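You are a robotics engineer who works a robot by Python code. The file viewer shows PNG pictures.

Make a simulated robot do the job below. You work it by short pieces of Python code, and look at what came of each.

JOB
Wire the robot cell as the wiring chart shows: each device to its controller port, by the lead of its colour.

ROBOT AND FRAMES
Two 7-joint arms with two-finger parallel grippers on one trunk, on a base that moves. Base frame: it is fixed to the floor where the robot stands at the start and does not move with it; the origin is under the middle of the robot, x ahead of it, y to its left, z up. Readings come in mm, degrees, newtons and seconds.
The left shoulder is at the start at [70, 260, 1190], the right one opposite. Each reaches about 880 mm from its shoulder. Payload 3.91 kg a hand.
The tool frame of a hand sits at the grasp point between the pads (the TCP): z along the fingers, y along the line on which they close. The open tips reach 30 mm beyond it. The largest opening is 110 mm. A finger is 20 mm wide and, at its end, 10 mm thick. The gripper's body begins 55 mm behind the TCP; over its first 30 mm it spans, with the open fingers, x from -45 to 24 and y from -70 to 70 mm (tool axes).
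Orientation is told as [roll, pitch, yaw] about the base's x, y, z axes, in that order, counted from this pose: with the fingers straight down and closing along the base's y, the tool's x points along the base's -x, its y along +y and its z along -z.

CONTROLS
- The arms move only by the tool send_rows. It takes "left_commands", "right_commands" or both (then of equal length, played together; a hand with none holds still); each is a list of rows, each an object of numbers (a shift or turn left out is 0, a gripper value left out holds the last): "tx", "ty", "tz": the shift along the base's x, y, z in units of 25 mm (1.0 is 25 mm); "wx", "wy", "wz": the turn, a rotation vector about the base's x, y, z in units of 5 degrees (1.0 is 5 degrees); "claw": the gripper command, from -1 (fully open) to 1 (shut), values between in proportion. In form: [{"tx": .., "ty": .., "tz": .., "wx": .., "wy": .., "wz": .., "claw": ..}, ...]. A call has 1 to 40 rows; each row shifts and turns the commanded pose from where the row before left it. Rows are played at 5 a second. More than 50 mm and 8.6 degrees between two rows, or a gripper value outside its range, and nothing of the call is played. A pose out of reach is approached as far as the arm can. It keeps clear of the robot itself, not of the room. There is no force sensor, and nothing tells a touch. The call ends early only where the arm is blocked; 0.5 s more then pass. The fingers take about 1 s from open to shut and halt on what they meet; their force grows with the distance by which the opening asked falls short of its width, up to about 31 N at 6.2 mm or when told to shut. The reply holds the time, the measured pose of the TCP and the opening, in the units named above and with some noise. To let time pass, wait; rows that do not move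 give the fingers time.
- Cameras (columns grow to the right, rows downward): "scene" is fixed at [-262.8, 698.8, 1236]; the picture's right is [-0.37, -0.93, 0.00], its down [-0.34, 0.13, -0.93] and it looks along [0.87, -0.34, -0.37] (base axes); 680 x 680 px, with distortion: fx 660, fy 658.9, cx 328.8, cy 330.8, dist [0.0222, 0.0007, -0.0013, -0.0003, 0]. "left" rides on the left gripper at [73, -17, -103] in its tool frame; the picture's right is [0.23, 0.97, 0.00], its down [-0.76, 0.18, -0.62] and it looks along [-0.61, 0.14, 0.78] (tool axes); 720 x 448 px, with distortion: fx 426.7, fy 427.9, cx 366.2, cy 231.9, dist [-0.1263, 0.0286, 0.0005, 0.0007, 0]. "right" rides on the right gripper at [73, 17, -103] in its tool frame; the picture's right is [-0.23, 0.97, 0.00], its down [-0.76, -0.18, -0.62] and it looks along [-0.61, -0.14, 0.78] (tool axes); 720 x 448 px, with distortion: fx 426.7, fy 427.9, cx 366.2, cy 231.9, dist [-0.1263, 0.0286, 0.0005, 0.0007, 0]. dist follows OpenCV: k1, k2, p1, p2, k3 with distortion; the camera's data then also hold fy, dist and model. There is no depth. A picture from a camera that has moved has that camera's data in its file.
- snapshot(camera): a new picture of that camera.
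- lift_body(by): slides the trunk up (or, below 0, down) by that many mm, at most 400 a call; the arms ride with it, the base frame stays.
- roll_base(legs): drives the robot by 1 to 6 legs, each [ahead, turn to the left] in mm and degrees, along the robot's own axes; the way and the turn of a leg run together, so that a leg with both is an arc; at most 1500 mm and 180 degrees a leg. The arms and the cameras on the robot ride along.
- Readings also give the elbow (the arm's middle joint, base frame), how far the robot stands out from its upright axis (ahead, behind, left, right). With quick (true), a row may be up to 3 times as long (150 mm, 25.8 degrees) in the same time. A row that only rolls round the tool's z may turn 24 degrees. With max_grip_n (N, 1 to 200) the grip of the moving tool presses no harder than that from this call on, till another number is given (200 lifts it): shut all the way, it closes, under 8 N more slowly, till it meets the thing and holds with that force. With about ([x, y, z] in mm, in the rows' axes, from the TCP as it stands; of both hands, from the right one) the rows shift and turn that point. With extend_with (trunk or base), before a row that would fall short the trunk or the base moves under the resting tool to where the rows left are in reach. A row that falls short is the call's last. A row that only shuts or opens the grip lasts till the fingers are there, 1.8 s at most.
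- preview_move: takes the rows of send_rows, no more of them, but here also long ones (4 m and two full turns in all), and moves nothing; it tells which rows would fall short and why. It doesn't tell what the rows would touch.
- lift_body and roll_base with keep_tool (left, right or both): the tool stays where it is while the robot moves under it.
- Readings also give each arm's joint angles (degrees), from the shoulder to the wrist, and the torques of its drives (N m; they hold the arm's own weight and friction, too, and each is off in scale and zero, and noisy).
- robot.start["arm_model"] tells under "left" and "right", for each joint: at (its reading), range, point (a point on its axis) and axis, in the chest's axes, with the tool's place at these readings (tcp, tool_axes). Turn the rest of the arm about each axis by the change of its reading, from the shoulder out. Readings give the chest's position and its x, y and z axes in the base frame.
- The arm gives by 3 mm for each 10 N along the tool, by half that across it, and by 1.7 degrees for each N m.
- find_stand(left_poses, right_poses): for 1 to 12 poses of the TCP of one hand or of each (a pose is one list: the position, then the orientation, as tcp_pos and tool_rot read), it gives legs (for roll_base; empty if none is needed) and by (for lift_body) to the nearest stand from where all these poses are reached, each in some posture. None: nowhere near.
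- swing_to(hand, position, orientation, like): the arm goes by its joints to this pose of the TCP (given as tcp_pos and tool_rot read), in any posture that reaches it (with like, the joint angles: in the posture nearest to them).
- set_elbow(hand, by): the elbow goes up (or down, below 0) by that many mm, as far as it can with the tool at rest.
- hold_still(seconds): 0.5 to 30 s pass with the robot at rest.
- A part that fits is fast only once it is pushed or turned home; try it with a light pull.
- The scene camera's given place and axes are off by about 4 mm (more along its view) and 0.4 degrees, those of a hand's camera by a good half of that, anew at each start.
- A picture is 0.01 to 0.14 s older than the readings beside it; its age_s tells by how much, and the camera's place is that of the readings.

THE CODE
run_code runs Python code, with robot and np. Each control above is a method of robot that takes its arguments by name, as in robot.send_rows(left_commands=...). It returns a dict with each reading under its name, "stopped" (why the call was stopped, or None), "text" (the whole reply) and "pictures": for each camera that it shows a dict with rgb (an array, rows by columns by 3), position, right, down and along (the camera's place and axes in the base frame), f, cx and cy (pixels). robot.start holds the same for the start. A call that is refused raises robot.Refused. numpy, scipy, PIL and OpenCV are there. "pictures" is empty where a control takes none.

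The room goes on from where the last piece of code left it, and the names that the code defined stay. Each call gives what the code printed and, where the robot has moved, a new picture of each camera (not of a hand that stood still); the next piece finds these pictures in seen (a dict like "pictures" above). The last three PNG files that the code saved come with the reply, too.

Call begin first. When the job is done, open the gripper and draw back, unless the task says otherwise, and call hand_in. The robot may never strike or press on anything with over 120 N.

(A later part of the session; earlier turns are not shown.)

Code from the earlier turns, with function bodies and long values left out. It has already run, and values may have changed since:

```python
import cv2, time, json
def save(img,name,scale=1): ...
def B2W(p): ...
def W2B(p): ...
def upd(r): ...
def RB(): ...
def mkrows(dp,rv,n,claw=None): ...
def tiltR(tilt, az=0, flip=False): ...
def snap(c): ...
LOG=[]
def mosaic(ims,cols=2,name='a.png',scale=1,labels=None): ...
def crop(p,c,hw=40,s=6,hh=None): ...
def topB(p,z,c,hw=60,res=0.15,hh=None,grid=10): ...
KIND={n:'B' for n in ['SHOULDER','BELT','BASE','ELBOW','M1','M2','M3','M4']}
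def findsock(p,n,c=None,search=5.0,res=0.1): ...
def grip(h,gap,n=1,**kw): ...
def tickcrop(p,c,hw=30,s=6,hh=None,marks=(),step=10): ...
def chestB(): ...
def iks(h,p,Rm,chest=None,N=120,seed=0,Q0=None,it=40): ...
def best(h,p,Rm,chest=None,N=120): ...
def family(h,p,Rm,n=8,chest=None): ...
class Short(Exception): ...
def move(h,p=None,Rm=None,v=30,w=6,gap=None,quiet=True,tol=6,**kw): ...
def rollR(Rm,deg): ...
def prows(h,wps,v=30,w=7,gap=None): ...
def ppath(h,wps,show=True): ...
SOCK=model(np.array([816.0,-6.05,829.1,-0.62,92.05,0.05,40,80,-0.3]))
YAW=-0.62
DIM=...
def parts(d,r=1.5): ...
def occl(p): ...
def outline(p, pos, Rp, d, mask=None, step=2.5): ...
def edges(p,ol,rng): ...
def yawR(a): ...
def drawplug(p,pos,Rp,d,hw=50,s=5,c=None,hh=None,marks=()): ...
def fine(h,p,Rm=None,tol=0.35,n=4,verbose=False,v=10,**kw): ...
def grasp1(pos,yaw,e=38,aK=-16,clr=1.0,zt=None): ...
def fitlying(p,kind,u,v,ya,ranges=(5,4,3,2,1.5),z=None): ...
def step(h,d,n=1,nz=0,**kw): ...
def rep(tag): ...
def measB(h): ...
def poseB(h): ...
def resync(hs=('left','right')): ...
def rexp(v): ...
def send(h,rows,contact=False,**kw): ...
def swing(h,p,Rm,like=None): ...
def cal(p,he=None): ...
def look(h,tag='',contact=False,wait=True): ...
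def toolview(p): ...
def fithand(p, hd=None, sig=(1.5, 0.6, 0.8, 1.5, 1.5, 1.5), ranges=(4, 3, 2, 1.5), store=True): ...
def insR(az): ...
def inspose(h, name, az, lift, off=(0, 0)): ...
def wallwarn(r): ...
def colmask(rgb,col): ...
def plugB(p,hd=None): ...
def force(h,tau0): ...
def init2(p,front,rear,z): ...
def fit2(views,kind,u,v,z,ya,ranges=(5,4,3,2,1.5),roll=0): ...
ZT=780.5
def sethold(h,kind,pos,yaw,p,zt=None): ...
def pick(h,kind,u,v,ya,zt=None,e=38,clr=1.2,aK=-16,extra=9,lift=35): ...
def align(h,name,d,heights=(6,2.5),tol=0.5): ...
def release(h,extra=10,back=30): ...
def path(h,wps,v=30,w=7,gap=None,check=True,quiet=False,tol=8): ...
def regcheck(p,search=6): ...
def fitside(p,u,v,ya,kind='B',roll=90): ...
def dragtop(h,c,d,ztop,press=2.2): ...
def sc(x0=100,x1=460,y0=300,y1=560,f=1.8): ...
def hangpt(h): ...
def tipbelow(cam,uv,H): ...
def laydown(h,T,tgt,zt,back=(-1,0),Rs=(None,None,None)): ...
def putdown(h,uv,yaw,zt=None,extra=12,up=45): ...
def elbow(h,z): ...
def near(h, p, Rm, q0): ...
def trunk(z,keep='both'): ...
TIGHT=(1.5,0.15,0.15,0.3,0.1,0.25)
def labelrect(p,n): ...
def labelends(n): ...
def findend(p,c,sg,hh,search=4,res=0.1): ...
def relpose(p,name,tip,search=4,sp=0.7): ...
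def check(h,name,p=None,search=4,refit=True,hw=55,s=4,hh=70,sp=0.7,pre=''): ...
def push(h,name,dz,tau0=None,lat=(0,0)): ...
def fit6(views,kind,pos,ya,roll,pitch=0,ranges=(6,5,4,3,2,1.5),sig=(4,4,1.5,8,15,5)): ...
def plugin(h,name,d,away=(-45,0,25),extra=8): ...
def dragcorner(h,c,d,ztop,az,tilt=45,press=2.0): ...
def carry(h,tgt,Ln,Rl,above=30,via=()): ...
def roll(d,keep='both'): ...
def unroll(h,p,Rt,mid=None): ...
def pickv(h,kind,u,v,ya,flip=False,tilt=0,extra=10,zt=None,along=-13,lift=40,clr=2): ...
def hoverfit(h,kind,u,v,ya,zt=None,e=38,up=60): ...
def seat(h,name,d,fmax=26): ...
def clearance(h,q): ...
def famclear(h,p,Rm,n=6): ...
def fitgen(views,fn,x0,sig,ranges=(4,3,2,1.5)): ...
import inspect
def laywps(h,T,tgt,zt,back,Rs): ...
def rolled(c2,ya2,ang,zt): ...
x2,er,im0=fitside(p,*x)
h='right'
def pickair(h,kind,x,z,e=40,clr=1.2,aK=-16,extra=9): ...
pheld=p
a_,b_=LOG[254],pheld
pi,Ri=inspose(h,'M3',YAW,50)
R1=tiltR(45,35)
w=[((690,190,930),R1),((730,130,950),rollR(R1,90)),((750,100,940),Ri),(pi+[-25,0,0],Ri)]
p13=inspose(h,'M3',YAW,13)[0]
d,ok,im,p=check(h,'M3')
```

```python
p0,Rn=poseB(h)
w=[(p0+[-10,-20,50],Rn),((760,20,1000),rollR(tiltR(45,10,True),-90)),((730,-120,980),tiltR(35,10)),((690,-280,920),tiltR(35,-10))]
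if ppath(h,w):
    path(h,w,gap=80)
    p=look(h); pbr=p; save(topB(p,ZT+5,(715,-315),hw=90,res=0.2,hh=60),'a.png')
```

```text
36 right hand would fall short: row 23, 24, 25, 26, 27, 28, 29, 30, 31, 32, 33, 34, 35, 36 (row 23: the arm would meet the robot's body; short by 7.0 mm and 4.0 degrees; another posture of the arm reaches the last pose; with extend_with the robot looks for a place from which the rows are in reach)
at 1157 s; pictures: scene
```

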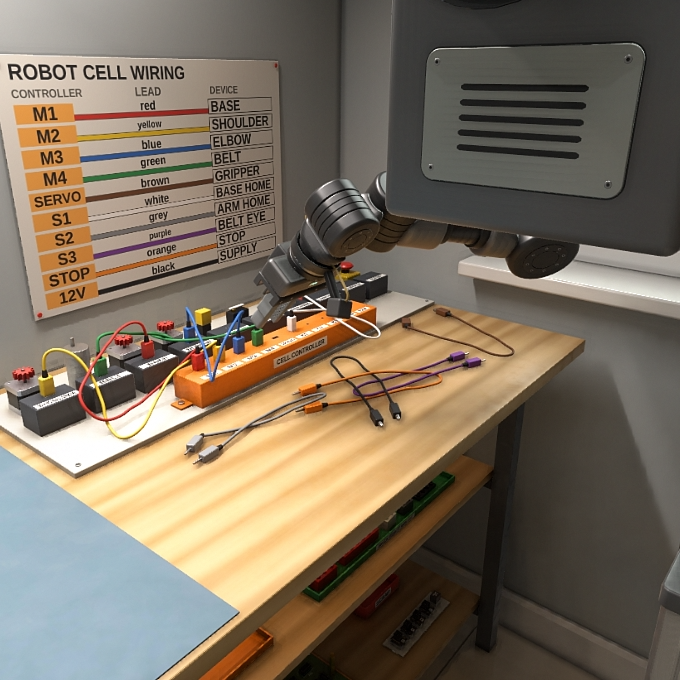

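```python
famclear(h,np.array([700,-280,900.]),tiltR(35,-10),6)
for w in ([(p0+[0,-20,50],Rn),((800,40,980),rollR(tiltR(45,20,True),-90)),((790,-30,960),tiltR(35,30)),((760,-180,940),tiltR(30,0)),((700,-280,900),tiltR(35,-10))],
          [(p0+[0,-20,50],Rn),((800,60,980),rollR(tiltR(45,20,True),-90)),((760,60,960),tiltR(35,45)),((770,-120,940),tiltR(25,10)),((700,-280,900),tiltR(35,-10))]):
    ppath(h,w)
```

```text
[8, 15, 41, 103, -84, -67, -122] 0 elb [ 370. -170.  975.] {'sill': 53, 'wall': 115, 'wallLow': 128, 'window': 160, 'back': 331}
   [28, -11, 76, 106, -60, -87, 172] 0 elb [478. -11. 998.] {'sill': 53, 'wall': 115, 'wallLow': 128, 'window': 185, 'back': 331}
   [-2, 46, 3, 106, -56, -49, -97] 27 elb [ 316. -327. 1066.] {'sill': 53, 'wall': 115, 'wallLow': 128, 'window': 129, 'back': 331}
   [28, 72, -59, 108, -29, -40, -75] 35 elb [ 373. -405. 1209.] {'sill': 53, 'wall': 115, 'wallLow': 128, 'window': 51, 'back': 331}
   [91, 66, -144, 109, -7, -37, -59] 2 elb [ 464. -394. 1305.] {'sill': 53, 'wall': 115, 'wallLow': 128, 'window': 63, 'back': 331}
   [94, 15, 147, 107, 44, -44, -21] 0 elb [ 657. -172. 1328.] {'sill': 52, 'wall': 114, 'wallLow': 127, 'window': 184, 'back': 319}
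33 every row is in reach
37 every row is in reach
at 1157 s; pictures: scene
```

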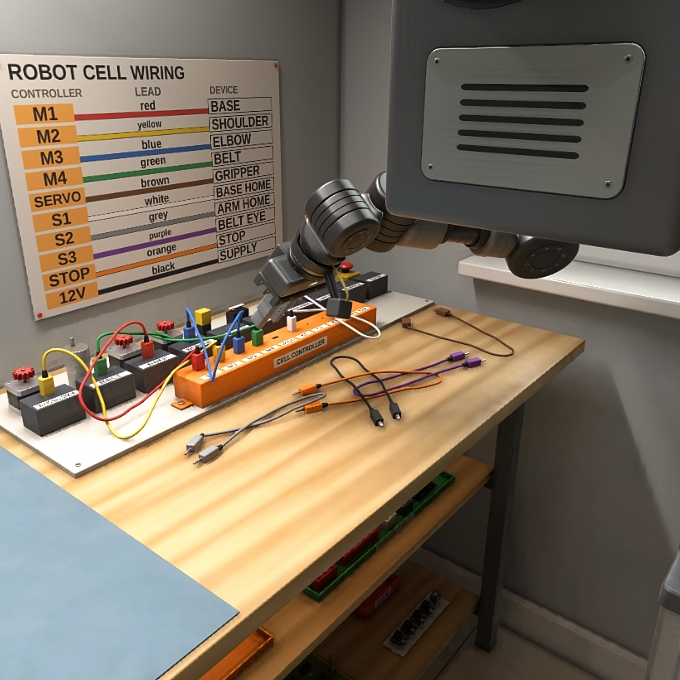

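```python
path(h,[(p0+[0,-20,50],Rn),((800,40,980),rollR(tiltR(45,20,True),-90)),((790,-30,960),tiltR(35,30)),((760,-180,940),tiltR(30,0)),((700,-280,900),tiltR(35,-10))],gap=70,v=25)
p=look(h); pbr=p; save(topB(p,ZT+5,(715,-315),hw=90,res=0.2,hh=60),'a.png')
```

```text
right at [ 701. -280.  900.] gap 70.4 q [19, 70, -46, 108, -33, -40, -78] elb [ 363. -400. 1191.] right ext -476 NEAR WALL
at 1167 s; pictures: scene, right, a.png
```

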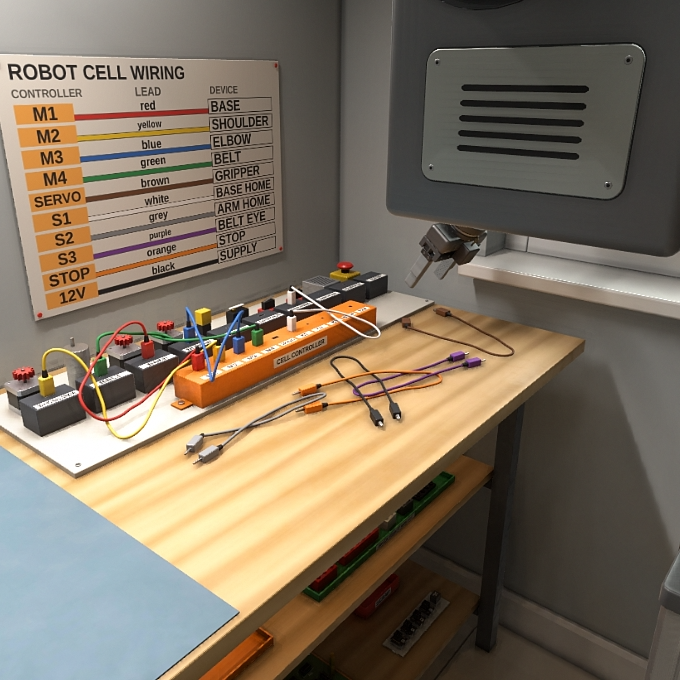

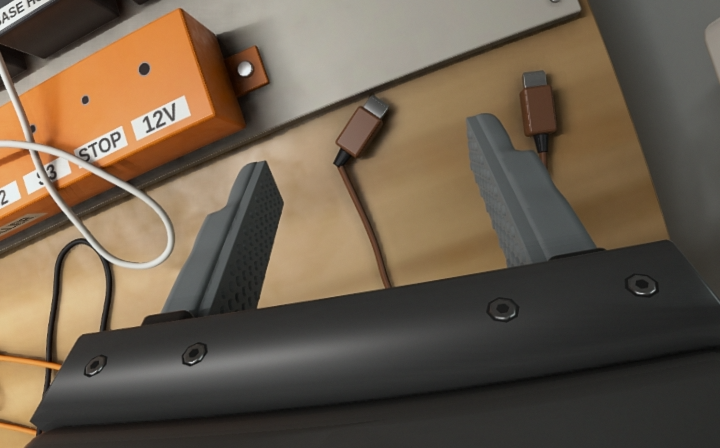

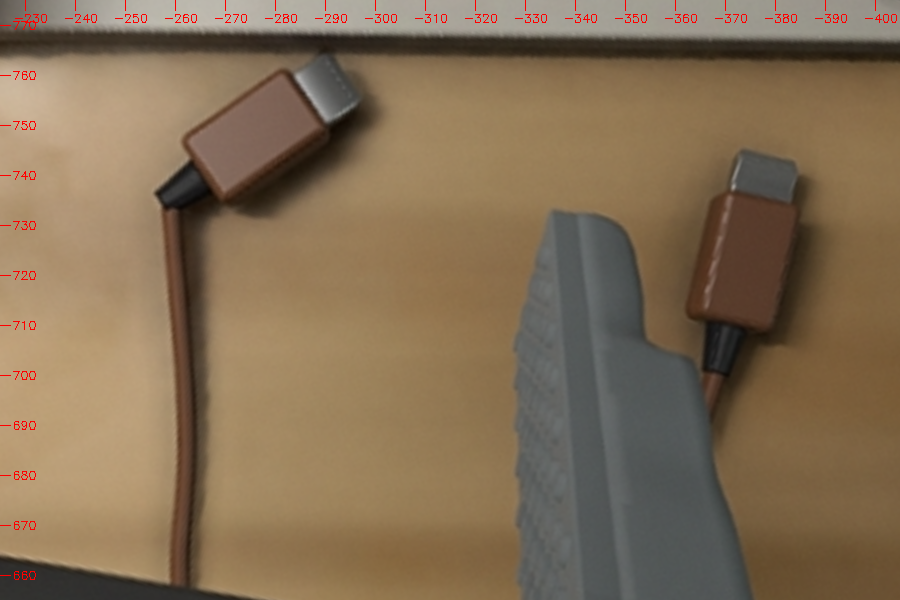

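```python
import re
src=inspect.getsource(fitgen); print(src)
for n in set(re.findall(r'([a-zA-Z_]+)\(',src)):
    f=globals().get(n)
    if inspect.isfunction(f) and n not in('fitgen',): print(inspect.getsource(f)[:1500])
G,RG=grasp1([755,-286],-55,40)
famclear(h,G,RG,5)
ppath(h,[(G+[0,0,60],RG),(G,RG)])
```

```text
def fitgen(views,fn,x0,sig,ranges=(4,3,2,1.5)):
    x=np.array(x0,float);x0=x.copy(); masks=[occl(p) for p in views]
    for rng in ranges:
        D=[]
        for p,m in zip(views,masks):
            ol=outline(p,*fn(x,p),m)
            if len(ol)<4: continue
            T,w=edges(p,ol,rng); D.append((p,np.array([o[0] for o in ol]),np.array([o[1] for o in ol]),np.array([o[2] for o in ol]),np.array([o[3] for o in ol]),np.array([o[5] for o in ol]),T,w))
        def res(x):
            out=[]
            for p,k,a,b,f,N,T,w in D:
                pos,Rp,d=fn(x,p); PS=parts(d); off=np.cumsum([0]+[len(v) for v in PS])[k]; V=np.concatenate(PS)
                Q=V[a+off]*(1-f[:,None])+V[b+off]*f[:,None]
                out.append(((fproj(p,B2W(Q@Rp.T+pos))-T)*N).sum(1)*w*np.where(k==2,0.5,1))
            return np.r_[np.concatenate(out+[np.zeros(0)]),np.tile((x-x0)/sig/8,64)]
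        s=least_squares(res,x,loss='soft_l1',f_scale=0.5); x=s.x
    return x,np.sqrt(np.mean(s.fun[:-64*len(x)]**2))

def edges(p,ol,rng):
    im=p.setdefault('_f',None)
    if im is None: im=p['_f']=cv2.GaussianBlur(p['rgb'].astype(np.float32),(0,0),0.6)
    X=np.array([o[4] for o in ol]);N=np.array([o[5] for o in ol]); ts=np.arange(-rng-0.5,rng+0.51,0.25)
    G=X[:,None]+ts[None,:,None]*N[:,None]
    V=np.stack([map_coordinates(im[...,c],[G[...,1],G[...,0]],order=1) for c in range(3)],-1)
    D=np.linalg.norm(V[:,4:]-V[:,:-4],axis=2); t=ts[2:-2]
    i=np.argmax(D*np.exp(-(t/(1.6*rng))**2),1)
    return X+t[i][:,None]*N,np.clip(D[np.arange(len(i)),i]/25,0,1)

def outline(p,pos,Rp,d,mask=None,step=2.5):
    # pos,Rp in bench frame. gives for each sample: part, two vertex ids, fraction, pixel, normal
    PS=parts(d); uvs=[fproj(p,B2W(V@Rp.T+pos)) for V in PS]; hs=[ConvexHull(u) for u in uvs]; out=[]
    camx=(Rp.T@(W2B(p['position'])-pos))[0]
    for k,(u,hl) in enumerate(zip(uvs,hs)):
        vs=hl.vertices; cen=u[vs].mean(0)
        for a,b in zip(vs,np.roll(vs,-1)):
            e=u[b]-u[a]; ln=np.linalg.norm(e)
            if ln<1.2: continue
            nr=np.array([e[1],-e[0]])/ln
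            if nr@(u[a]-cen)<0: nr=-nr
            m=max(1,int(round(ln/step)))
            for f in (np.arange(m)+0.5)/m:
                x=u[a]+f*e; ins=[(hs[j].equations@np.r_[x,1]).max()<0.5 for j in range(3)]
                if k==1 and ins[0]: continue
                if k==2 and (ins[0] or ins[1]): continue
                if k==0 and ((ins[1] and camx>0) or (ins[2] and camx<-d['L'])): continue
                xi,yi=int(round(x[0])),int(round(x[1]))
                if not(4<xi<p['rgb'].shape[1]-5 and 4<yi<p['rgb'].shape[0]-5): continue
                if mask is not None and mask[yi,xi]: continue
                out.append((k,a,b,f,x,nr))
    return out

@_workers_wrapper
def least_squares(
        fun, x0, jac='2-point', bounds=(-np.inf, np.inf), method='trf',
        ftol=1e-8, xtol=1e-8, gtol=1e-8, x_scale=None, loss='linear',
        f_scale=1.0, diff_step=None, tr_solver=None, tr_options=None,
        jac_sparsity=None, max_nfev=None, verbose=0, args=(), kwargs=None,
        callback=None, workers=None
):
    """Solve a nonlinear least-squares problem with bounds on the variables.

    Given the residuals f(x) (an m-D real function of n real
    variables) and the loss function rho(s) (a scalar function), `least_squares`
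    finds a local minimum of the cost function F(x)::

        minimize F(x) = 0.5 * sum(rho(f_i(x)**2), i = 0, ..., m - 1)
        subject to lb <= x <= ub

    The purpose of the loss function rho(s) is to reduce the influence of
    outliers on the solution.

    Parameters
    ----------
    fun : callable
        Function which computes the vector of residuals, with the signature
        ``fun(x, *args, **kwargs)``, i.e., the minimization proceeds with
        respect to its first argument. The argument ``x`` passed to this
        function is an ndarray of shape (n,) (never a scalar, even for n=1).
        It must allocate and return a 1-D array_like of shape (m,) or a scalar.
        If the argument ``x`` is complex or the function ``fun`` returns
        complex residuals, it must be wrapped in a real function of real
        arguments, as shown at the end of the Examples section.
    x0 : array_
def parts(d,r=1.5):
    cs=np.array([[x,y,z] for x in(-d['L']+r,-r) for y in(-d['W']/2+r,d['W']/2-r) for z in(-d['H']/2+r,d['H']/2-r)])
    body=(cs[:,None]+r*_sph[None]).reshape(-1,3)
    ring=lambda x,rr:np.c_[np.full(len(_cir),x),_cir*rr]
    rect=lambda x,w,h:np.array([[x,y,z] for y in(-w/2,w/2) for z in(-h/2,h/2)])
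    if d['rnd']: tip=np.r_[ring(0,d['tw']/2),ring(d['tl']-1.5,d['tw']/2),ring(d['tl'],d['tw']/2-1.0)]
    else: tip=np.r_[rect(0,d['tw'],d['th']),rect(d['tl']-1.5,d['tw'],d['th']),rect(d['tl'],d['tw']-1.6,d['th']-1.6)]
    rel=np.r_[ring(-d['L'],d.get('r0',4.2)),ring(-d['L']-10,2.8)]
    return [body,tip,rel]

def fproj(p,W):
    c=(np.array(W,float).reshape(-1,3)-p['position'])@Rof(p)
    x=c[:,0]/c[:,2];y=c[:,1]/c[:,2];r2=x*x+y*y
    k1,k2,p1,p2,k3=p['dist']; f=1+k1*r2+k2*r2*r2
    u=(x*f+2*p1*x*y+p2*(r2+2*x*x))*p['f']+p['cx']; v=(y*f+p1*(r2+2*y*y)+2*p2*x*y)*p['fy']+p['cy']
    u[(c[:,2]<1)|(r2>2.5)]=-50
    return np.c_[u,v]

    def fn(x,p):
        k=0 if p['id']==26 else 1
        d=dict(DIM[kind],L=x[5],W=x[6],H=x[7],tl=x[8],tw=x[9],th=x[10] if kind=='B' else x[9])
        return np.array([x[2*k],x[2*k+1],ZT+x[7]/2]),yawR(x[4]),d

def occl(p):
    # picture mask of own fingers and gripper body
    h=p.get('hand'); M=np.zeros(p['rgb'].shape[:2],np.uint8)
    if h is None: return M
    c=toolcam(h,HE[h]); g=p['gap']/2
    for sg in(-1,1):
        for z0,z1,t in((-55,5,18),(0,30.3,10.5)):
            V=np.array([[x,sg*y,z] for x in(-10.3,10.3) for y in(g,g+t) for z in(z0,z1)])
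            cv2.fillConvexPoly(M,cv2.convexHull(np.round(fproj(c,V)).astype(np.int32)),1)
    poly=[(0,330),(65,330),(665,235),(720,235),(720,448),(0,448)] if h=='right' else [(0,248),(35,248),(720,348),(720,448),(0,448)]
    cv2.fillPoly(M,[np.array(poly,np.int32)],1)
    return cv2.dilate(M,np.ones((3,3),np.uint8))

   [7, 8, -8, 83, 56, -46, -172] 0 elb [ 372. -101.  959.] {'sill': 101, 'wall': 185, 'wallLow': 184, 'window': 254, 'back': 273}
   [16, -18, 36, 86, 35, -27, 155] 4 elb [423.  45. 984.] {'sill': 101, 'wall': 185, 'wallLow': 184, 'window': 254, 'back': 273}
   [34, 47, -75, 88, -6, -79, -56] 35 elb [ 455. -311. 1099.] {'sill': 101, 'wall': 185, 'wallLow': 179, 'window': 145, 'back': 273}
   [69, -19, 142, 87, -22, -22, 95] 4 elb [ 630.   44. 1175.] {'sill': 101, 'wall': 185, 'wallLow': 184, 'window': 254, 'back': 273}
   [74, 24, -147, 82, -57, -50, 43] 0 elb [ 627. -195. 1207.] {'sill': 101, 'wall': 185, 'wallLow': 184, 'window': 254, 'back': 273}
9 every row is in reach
at 1167 s; pictures: scene
```

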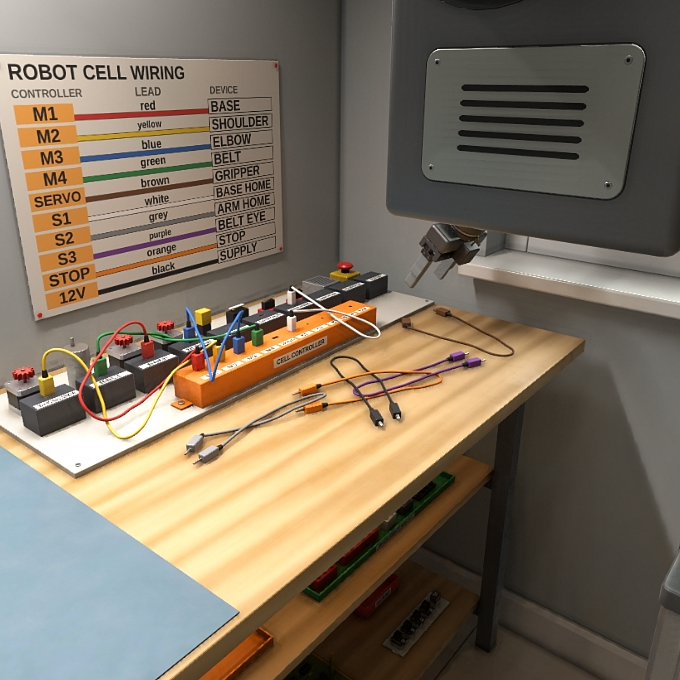

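```python
Rv=tiltR(0,-55); c=np.array([748,-276,0.])
path(h,[((735,-275,880),tiltR(10,-35)),((748,-276,840),Rv,12)],gap=50); pA=look(h)
path(h,[((748,-276,860),Rv),((730,-280,850),tiltR(10,30),12)],gap=70); pB=look(h)
views=[pbr,pA,pB]
def fitdims(views,kind,x0,d0,keys,sig):
    ids=[q_['id'] for q_ in views]; n=len(views)
    def fn(x,p):
        k=ids.index(p['id']); d=dict(DIM[kind],**dict(zip(keys,x[2*n+1:])))
        if d['rnd']: d['th']=d['tw']
        return np.array([x[2*k],x[2*k+1],ZT+d['H']/2]),yawR(x[2*n]),d
    x,e=fitgen(views,fn,np.r_[list(x0[:2])*n,x0[2],d0],np.r_[[4]*(2*n),8,sig],(5,4,3,2,1.5,1.5))
    return x,e,[drawplug(q_,*fn(x,q_),hw=55,s=4,hh=60) for q_ in views]
x,e,ims=fitdims(views,'A',(755,-286,-55),[25.6,16,10,8,12,5],['L','W','H','tl','tw','th'],[3,3,4,3,3,3]); print(x,e); mosaic(ims,3,'a.png')
```

```text
right at [ 748. -276.  840.] gap 50.4 q [52, 46, -63, 60, -76, -20, -31] elb [ 523. -311. 1167.] right ext -383 
right at [ 730. -280.  850.] gap 70.4 q [55, 58, -78, 77, -58, -10, -108] elb [ 481. -360. 1202.] right ext -425 
[ 755.12 -286.35  754.5  -286.83  754.88 -287.52  -56.36   25.63   14.11   11.26    9.17   12.24    1.63] 0.5987623046695776
at 1174 s; pictures: scene, right, a.png
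```

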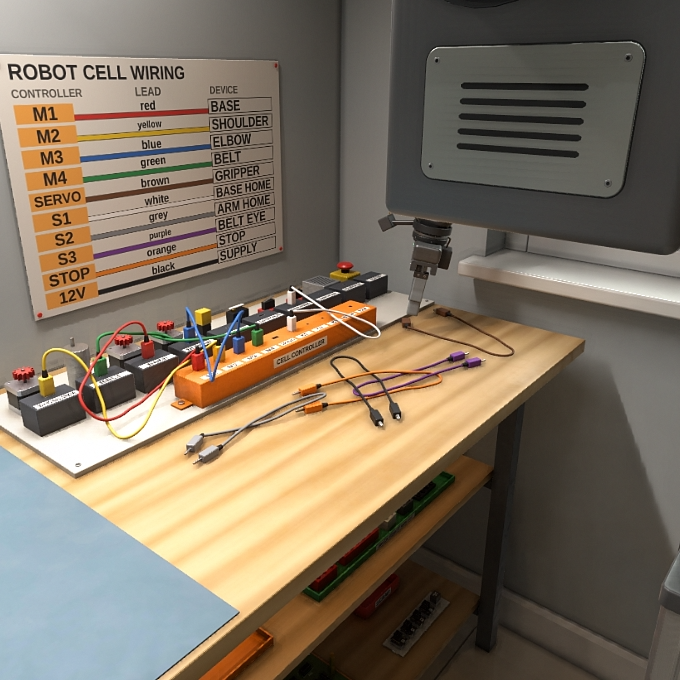

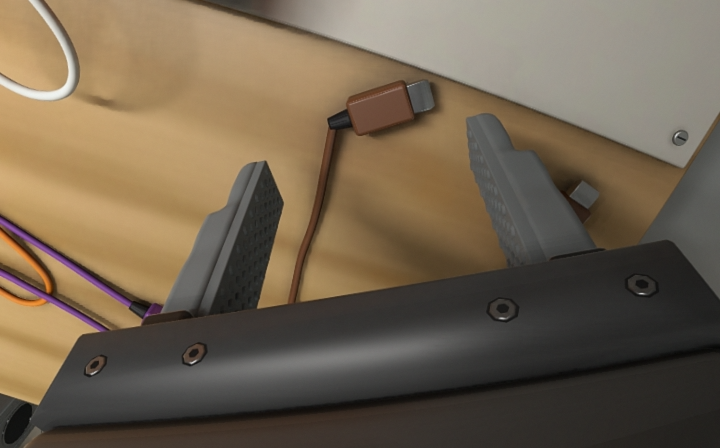

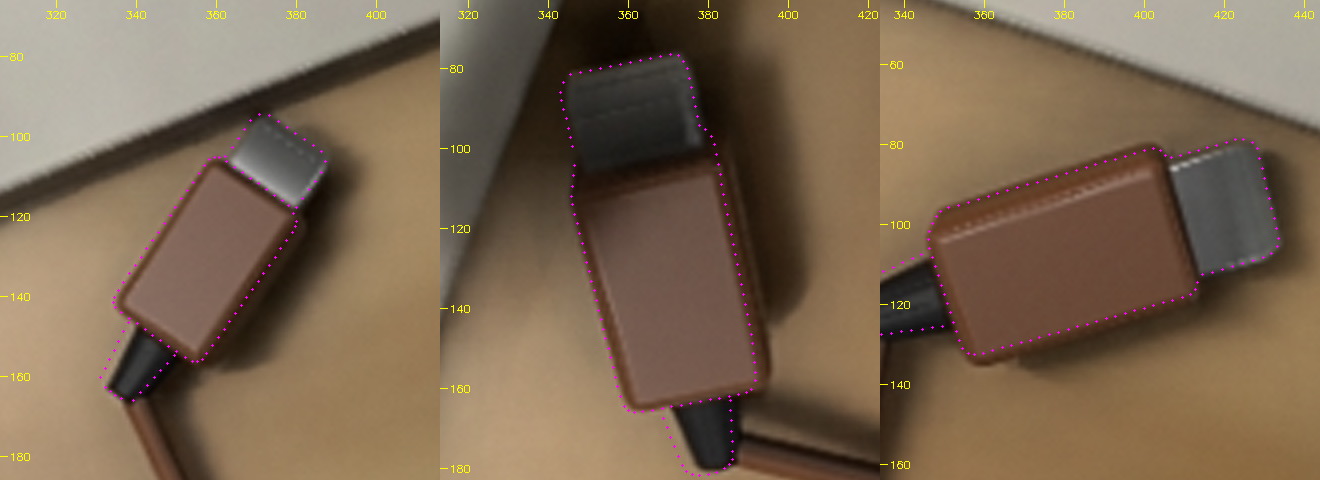

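```python
def bright(im,g=1.7): return np.clip(255*(im/255.)**(1/g),0,255).astype(np.uint8)
mosaic([bright(topB(q_,ZT+5,(750,-278),hw=26,res=0.1,hh=24,grid=5)) for q_ in views],3,'a.png')
for q_ in views: print(np.round(W2B(q_['position'])))
```

```text
[ 699. -297. 1029.]
[ 777. -346.  946.]
[ 787. -267.  967.]
at 1174 s; pictures: a.png
```

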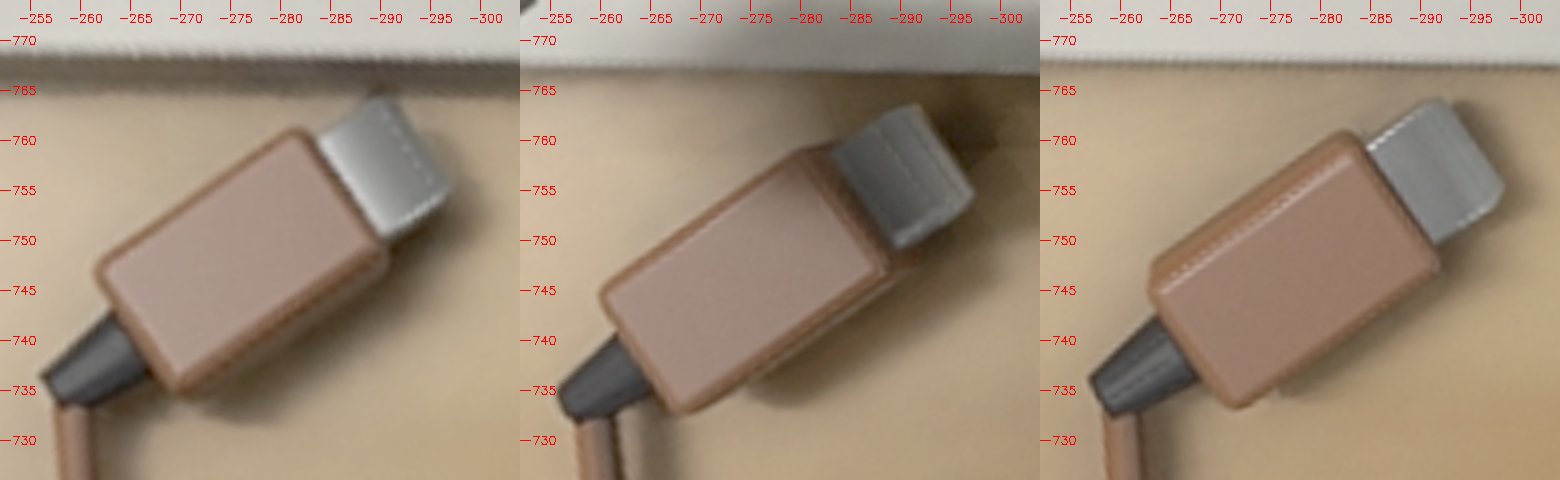

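```python
DIM['A']=dict(L=25.6,W=16,H=12,tl=9.3,tw=12.2,th=4.5,rnd=False,r0=4.0)
x,e,ims=fitdims(views,'A',(755,-286.5,-56.3),[9.3,12.2,4.5],['tl','tw','th'],[1,1,1]); print(x,e)
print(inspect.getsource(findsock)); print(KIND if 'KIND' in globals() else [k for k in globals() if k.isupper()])
q_=LOG[298]
mosaic([bright(i) for i in ims]+[bright(topB(q_,829.1,SOCK['SERVO'][:2],hw=22,res=0.1,hh=24,grid=5)),bright(topB(q_,829.1,SOCK['M3'][:2],hw=22,res=0.1,hh=24,grid=5))],3,'a.png')
```

```text
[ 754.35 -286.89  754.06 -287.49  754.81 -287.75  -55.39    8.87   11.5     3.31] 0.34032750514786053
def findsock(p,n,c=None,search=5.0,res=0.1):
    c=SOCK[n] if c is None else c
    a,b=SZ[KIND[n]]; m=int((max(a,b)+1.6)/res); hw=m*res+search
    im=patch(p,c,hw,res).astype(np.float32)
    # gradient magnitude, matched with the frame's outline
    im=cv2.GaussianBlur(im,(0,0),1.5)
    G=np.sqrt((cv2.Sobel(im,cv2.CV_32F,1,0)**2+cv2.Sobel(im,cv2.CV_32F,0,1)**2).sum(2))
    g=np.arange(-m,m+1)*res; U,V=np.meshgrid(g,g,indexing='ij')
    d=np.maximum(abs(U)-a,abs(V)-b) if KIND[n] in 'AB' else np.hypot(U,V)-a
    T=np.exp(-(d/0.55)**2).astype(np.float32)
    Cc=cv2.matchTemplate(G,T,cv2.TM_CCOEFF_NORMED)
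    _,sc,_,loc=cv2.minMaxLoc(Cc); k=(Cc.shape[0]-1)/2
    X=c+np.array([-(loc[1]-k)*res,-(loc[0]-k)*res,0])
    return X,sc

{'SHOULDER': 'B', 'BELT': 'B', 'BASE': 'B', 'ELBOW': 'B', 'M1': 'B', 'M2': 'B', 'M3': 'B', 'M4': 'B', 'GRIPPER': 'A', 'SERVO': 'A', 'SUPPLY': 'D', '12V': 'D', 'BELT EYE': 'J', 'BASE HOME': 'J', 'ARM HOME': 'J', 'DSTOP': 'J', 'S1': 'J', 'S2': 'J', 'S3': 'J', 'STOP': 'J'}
at 1174 s; pictures: a.png
```

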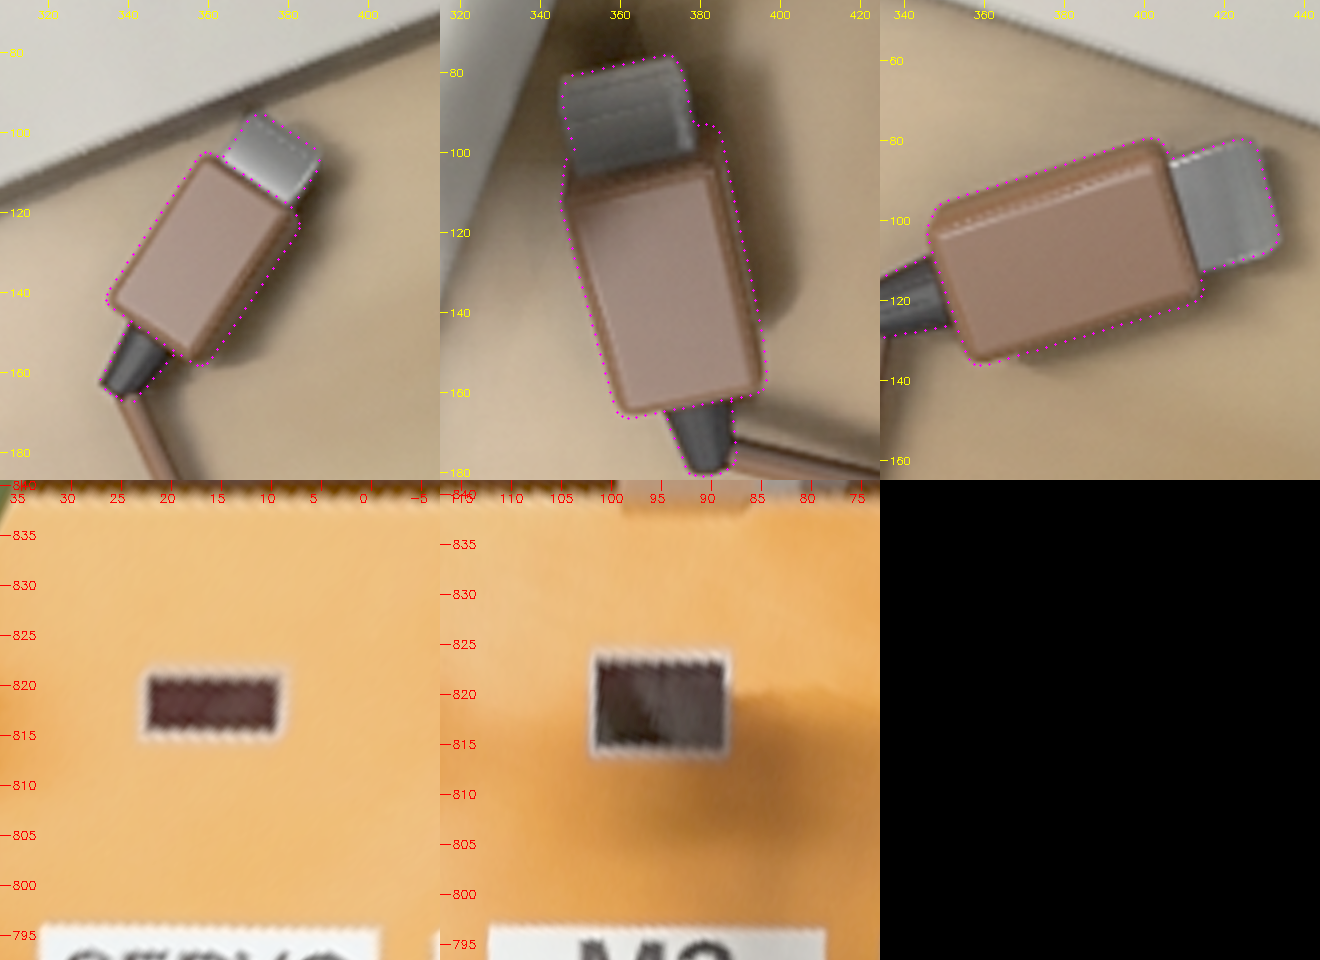

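```python
DIM['A']=dict(L=25.6,W=16,H=12,tl=9.1,tw=11.7,th=4.5,rnd=False,r0=4.0)
im0=pickv(h,'A',754.3,-287.4,-55.4,extra=7,along=-16,clr=3,lift=20)
putdown(h,(738,-268),0,up=40)
x,im,p=hoverfit(h,'A',738,-268,0,e=40); mosaic([bright(im0),bright(im),bright(topB(p,ZT+6,(725,-268),hw=45,res=0.2,hh=55))],3,'a.png')
```

```text
right at [ 745. -274.  835.] gap 33.5 q [58, 48, -78, 62, -69, -13, -25] elb [ 533. -314. 1190.] right ext -381 
  lying [ 754.03 -287.13  -55.22] 0.4
  resync right [-0.09  2.18  5.6 ] [ 0.12 -0.52  0.22] 
right at [ 744.82 -271.8   819.1 ] err [-0.09  2.18  5.6 ] [ 0.12 -0.52  0.22] gap 23.3 q [56.6, 46.2, -78.4, 59.3, -66.4, -12.2, -27.7] elb [ 534. -308. 1179.]
Traceback (most recent call last):
  File "code164", line 2, in <module>
    im0=pickv(h,'A',754.3,-287.4,-55.4,extra=7,along=-16,clr=3,lift=20)
  File "code99", line 9, in pickv
    x=x2; G,Rm=gp(x); move(h,G+[0,0,13],Rm,v=5,gap=DIM[kind]['W']+extra); move(h,G+[0,0,6],Rm,v=4,tol=3); move(h,G,Rm,v=4,tol=3)
                                                                                                          ~~~~^^^^^^^^^^^^^^^^^^
  File "code22", line 10, in move
    if bad: raise Short(r['text'].split('time:')[0])
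            ^^^^^^^^^^^^^^^^^^^^^^^^^^^^^^^^^^^^^^^^
Short
at 1181 s; pictures: scene, right
```

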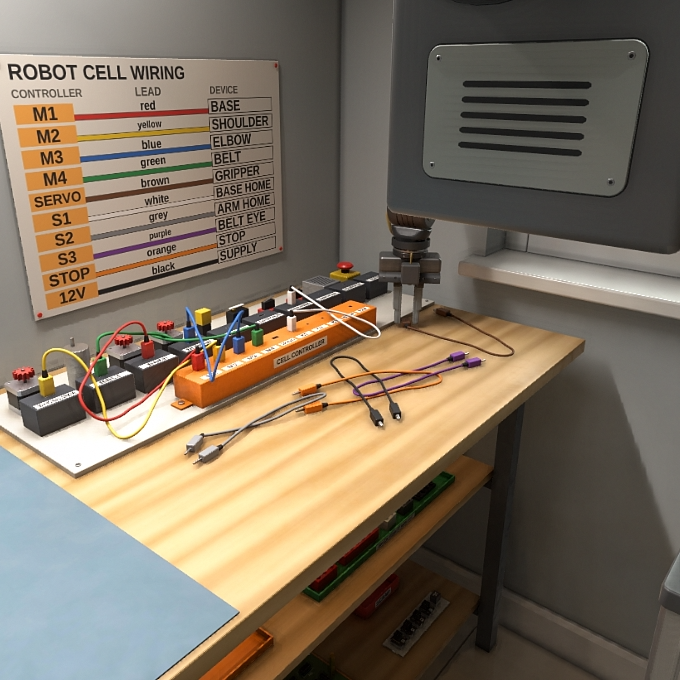

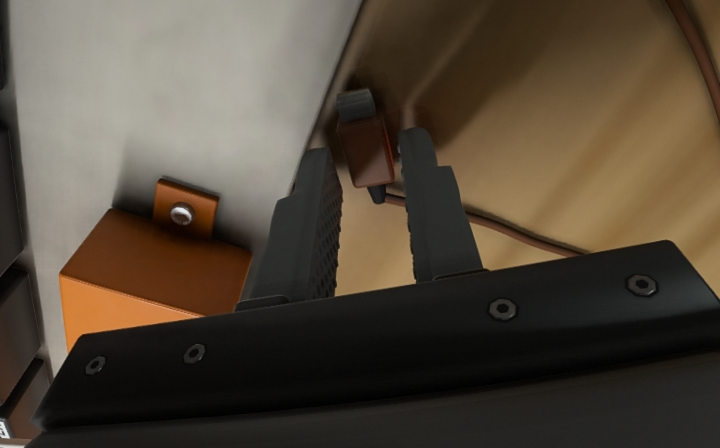

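```python
send(h,mkrows(B2W([0,0,12.]),[0,0,0],3),contact=True); upd(robot.hold_still(seconds=0.5)); resync([h]); print(poseB(h)[0])
x=np.array([754.0,-287.2,-55.2]); Rm=tiltR(0,x[2]); c=np.r_[x[:2],0]-19*yawR(x[2])[:,0]-1.8*yawR(x[2])[:,1]; G=np.r_[c[:2],ZT+3+30]
move(h,G+[0,0,10],Rm,v=3,gap=22); move(h,G+[0,0,3],Rm,v=3,tol=2.5); move(h,G,Rm,v=3,tol=2.5)
p=look(h); x,er,im0=fitlying(p,'A',*x); print(x,er); sethold(h,'A',x[:2],x[2],p,ZT)
grip(h,17); r=grip(h,0,2); print('gap',r[h+'_finger_gap']); move(h,poseB(h)[0]+[-3,0,20],v=8)
putdown(h,(738,-268),0,up=40)
x,im,p=hoverfit(h,'A',738,-268,0,e=40); mosaic([bright(im0),bright(im),bright(topB(p,ZT+6,(725,-268),hw=45,res=0.2,hh=55))],3,'a.png')
```

```text
[ 744.72 -272.78  824.9 ]
[ 754.09 -286.94  -55.27] 0.43143789826884604
gap 15.1
10 every row is in reach
right at [ 705. -268.  868.] gap 45.0 q [35, 71, -90, 103, 16, -30, -99] elb [ 378. -400. 1203.] right ext -468 NEAR WALL
[ 737.68 -267.83    0.75] 0.28940846758552113
at 1197 s; pictures: scene, right, a.png
```

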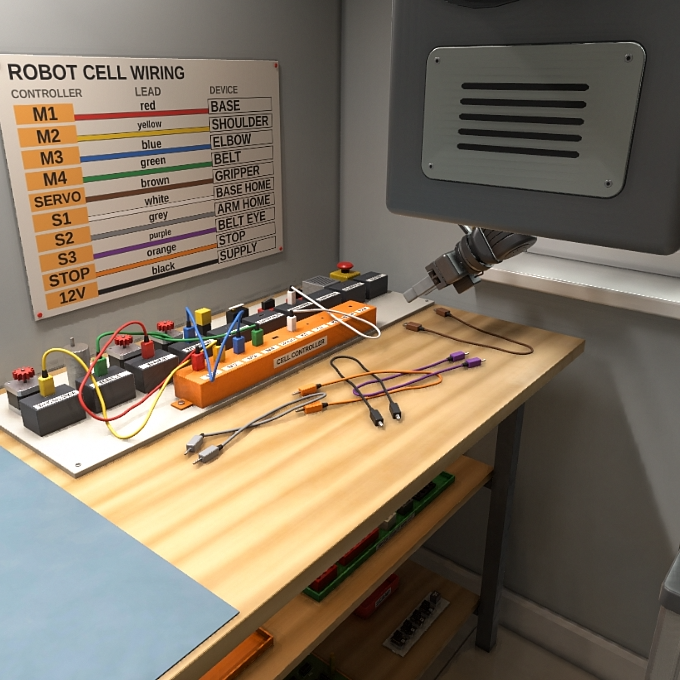

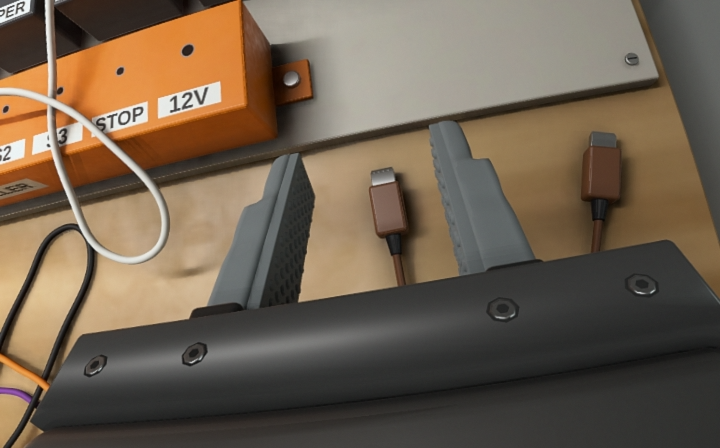

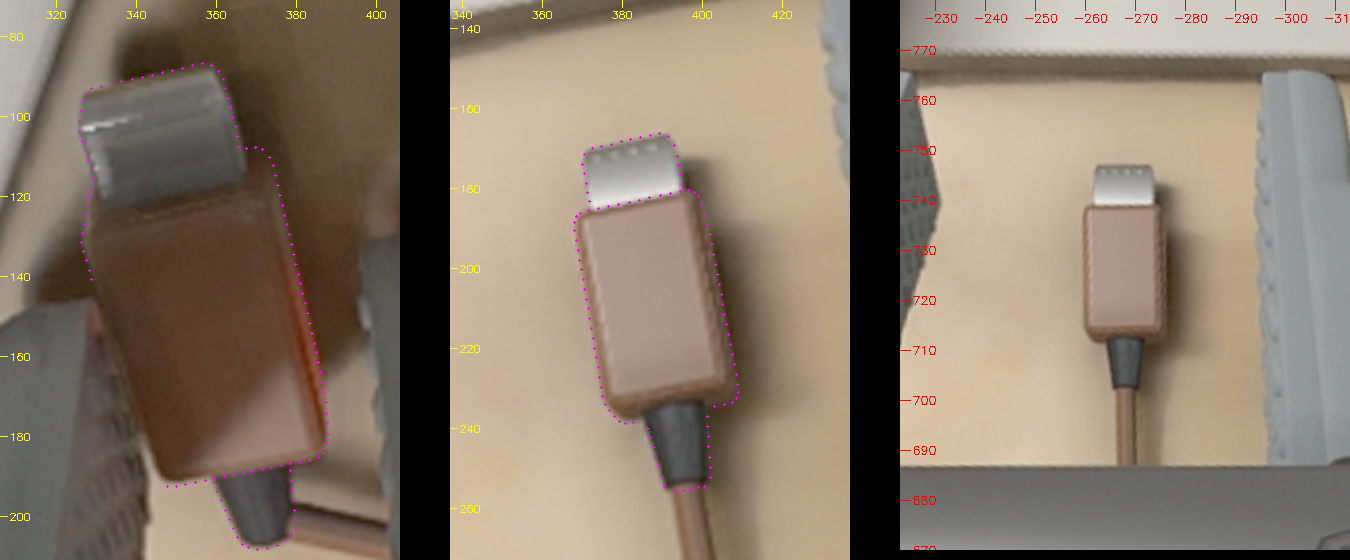

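```python
ims=pick(h,'A',*x,e=40); mosaic([bright(i) for i in ims],2,'a.png')
pi,Ri=inspose(h,'GRIPPER',YAW,50); R1=tiltR(45,10); print(pi)
w=[((740,-260,930),None),((790,-200,990),R1),((830,-130,990),rollR(R1,90)),((860,-70,970),Ri),(pi,Ri)]
ppath(h,w+[(pi+[0,0,-60],Ri)])
```

```text
WARNING near right wall [511.0, 284.0, 685.0, 664.0]
  lying [ 737.03 -267.39    0.65] 0.33 tool-G [-1.   -0.96 22.16]
WARNING near right wall [511.0, 284.0, 685.0, 659.0]
  lying [ 737.08 -267.97    0.38] 0.31 tool-G [ 0.15 -0.16  7.48]
WARNING near right wall [511.0, 284.0, 685.0, 655.0]
  lying [ 737.13 -267.86    0.43] 0.33 tool-G [-0.26 -0.45 -1.01]
WARNING near right wall [510.0, 284.0, 685.0, 668.0]
  held gap 14.9 shift [ 0.22 -0.11 -0.05 -0.01  0.    0.06] 0.41 [ 5.05  0.09 38.96]
[886.73 -45.69 920.98]
31 every row is in reach
at 1204 s; pictures: scene, right, a.png
```

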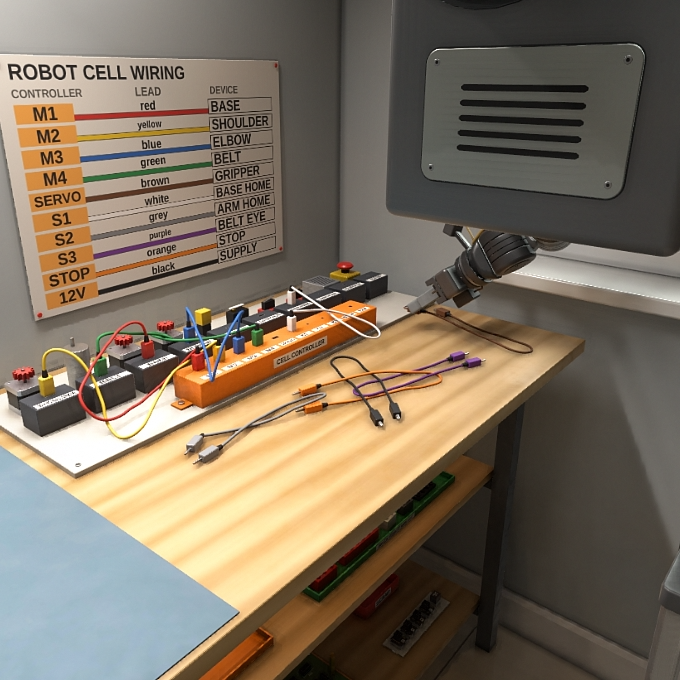

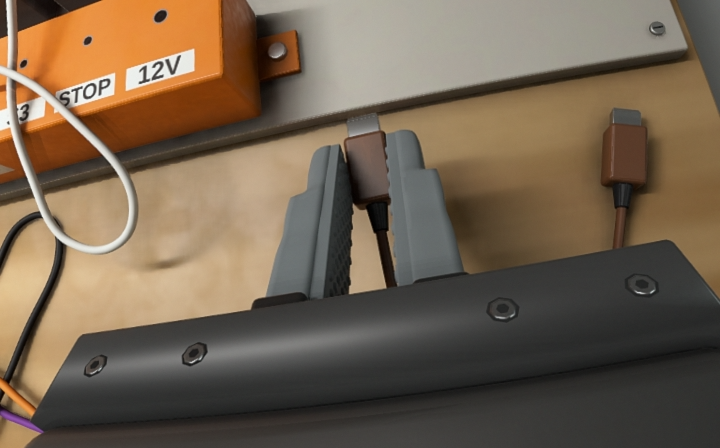

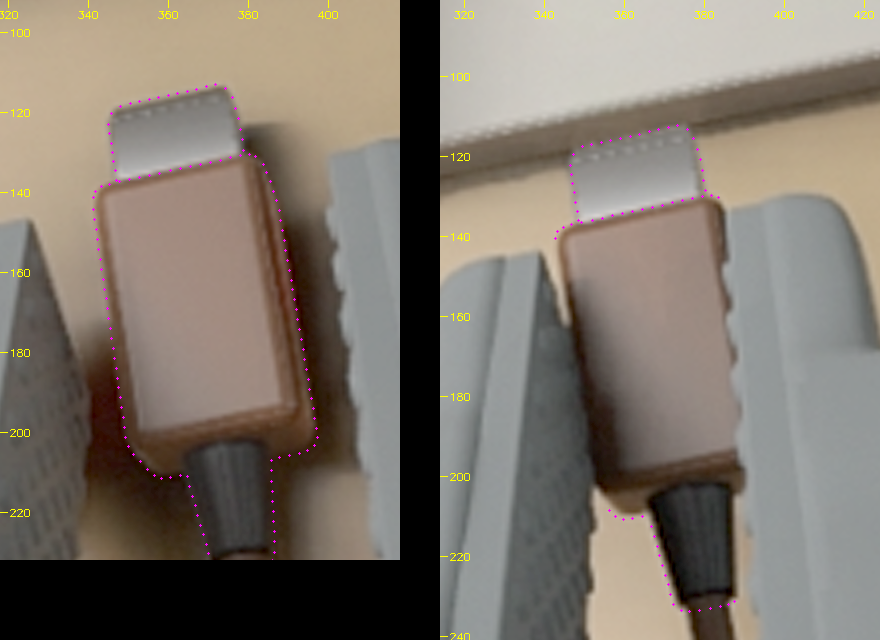

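```python
path(h,w,v=15)
p13=inspose(h,'GRIPPER',YAW,13)[0]
path(h,[(p13,Ri,7)])
d,ok,im,p=check(h,'GRIPPER'); s_=snap('scene'); mosaic([bright(im,1.3),crop(s_,(330,310),120,2.33,120)],2,'a.png')
```

```text
right at [887. -45. 921.] gap 14.9 q [47, 33, -56, 86, -42, -54, 96] elb [ 549. -239. 1111.] right ext -318 
right at [887. -46. 884.] gap 14.9 q [45, 32, -60, 82, -32, -51, 90] elb [ 539. -235. 1100.] right ext -313 
GRIPPER id319 TIP [ 1.01  0.63 13.54] corr [0.3 0.3 0.4] socks 2* labs 3 rms 0.2 slip [-0.1 -0. ]
at 1217 s; pictures: scene, right, a.png
```

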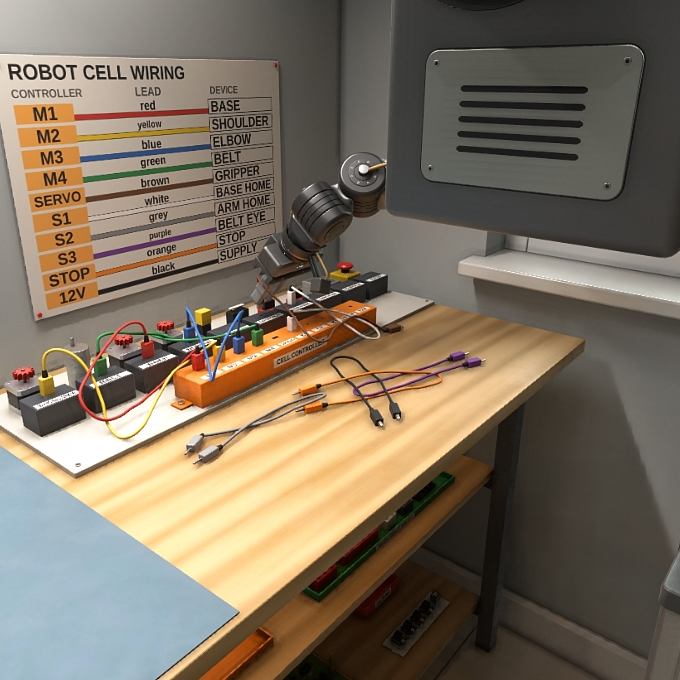

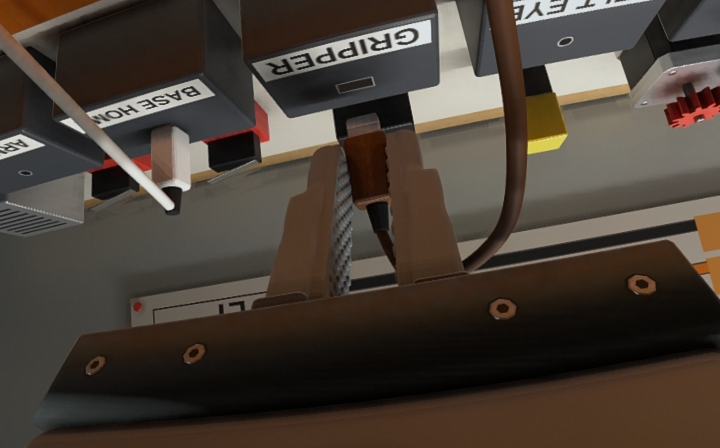

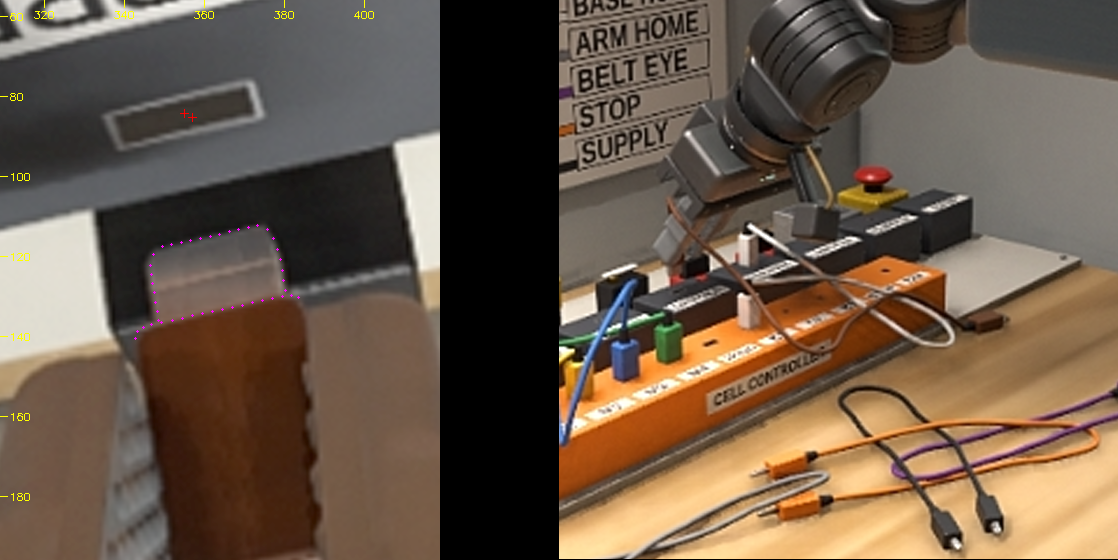

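```python
d,im=align(h,'GRIPPER',d); ims=[im]+seat(h,'GRIPPER',d); a=release(h,8,back=45)
p0,Rn=poseB(h); move(h,p0-Rn[:,2]*60,v=10)
mosaic([bright(i,1.3) for i in ims[:2]+[ims[-1]]],3,'a.png')
```

```text
GRIPPER id320 TIP [-0.54  0.71  5.99] corr [0.  1.  0.7] socks 2* labs 3 rms 0.4 slip [-0.1 -0. ]
GRIPPER id321 TIP [-0.12 -0.58  2.66] corr [0.1 0.5 0.2] socks 1 labs 3 rms 0.3 slip [0.1 0. ]
GRIPPER id322 TIP [-0.15 -0.61  2.67] corr [0.  0.4 0.2] socks 1 labs 3 rms 0.2 slip [0.2 0. ]
GRIPPER id323 TIP [0.62 0.22 2.62] corr [ 0.8  0.  -0.1] socks 1 labs 3 rms 0.3 slip [0.2 0. ]
GRIPPER id324 TIP [-0.41  0.3   2.21] corr [-0.1  0.4  0.1] socks 1 labs 3 rms 0.3 slip [ 0.1 -0. ]
  lag [-0.3  1.9  2.3] F [-2.  1.  3.] GRIPPER id325 TIP [-0.78  0.32 -0.99] corr [-0.3 -0.6 -0.2] socks 1 labs 3 rms 0.4 slip [0.1 0. ]
  lag [-1.8  1.8  4.1] F [-4. -0.  8.] GRIPPER id326 TIP [-0.89  0.39 -3.13] corr [ 0.8 -0.3  0.2] socks 1 labs 3 rms 0.4 slip [ 0.2 -0.1]
  lag [-0.6  1.4  6.6] F [-5.  1. 12.] GRIPPER id327 TIP [-0.72  0.37 -4.13] corr [-0.2  0.1 -0.4] socks 1 labs 3 rms 0.4 slip [ 0.3 -0.1]
  lag [-1.   1.   5.4] F [-4.  0. 10.] GRIPPER id328 TIP [-0.83  0.18 -8.3 ] corr [-0.   0.2 -0.3] socks 1 labs 2 rms 0.3 slip [ 0.1 -0.1]
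  lag [-0.4  1.6  8.4] F [-5. -1. 14.] GRIPPER id329 TIP [-0.84  0.19 -8.54] corr [-0.7 -0.3 -0.6] socks 1 labs 2 rms 0.2 slip [-0.  -0.1]
  lag [-1.5  1.2  9.8] F [-8. -2. 18.] GRIPPER id330 TIP [-0.94  0.21 -8.48] corr [ 0.2  0.2 -1. ] socks 1 labs 2 rms 0.2 slip [-0.  -0.1]
  lag [-1.   1.3 -1.2] F [-6. -0. -4.] GRIPPER id331 TIP [-1.02  0.15 -8.32] corr [ 0.6 -0.  -0.5] socks 1 labs 2 rms 0.2 slip [ 0.1 -0.2]
SEATED GRIPPER home -8.48 on pull -8.32
at 1237 s; pictures: scene, right, a.png
```

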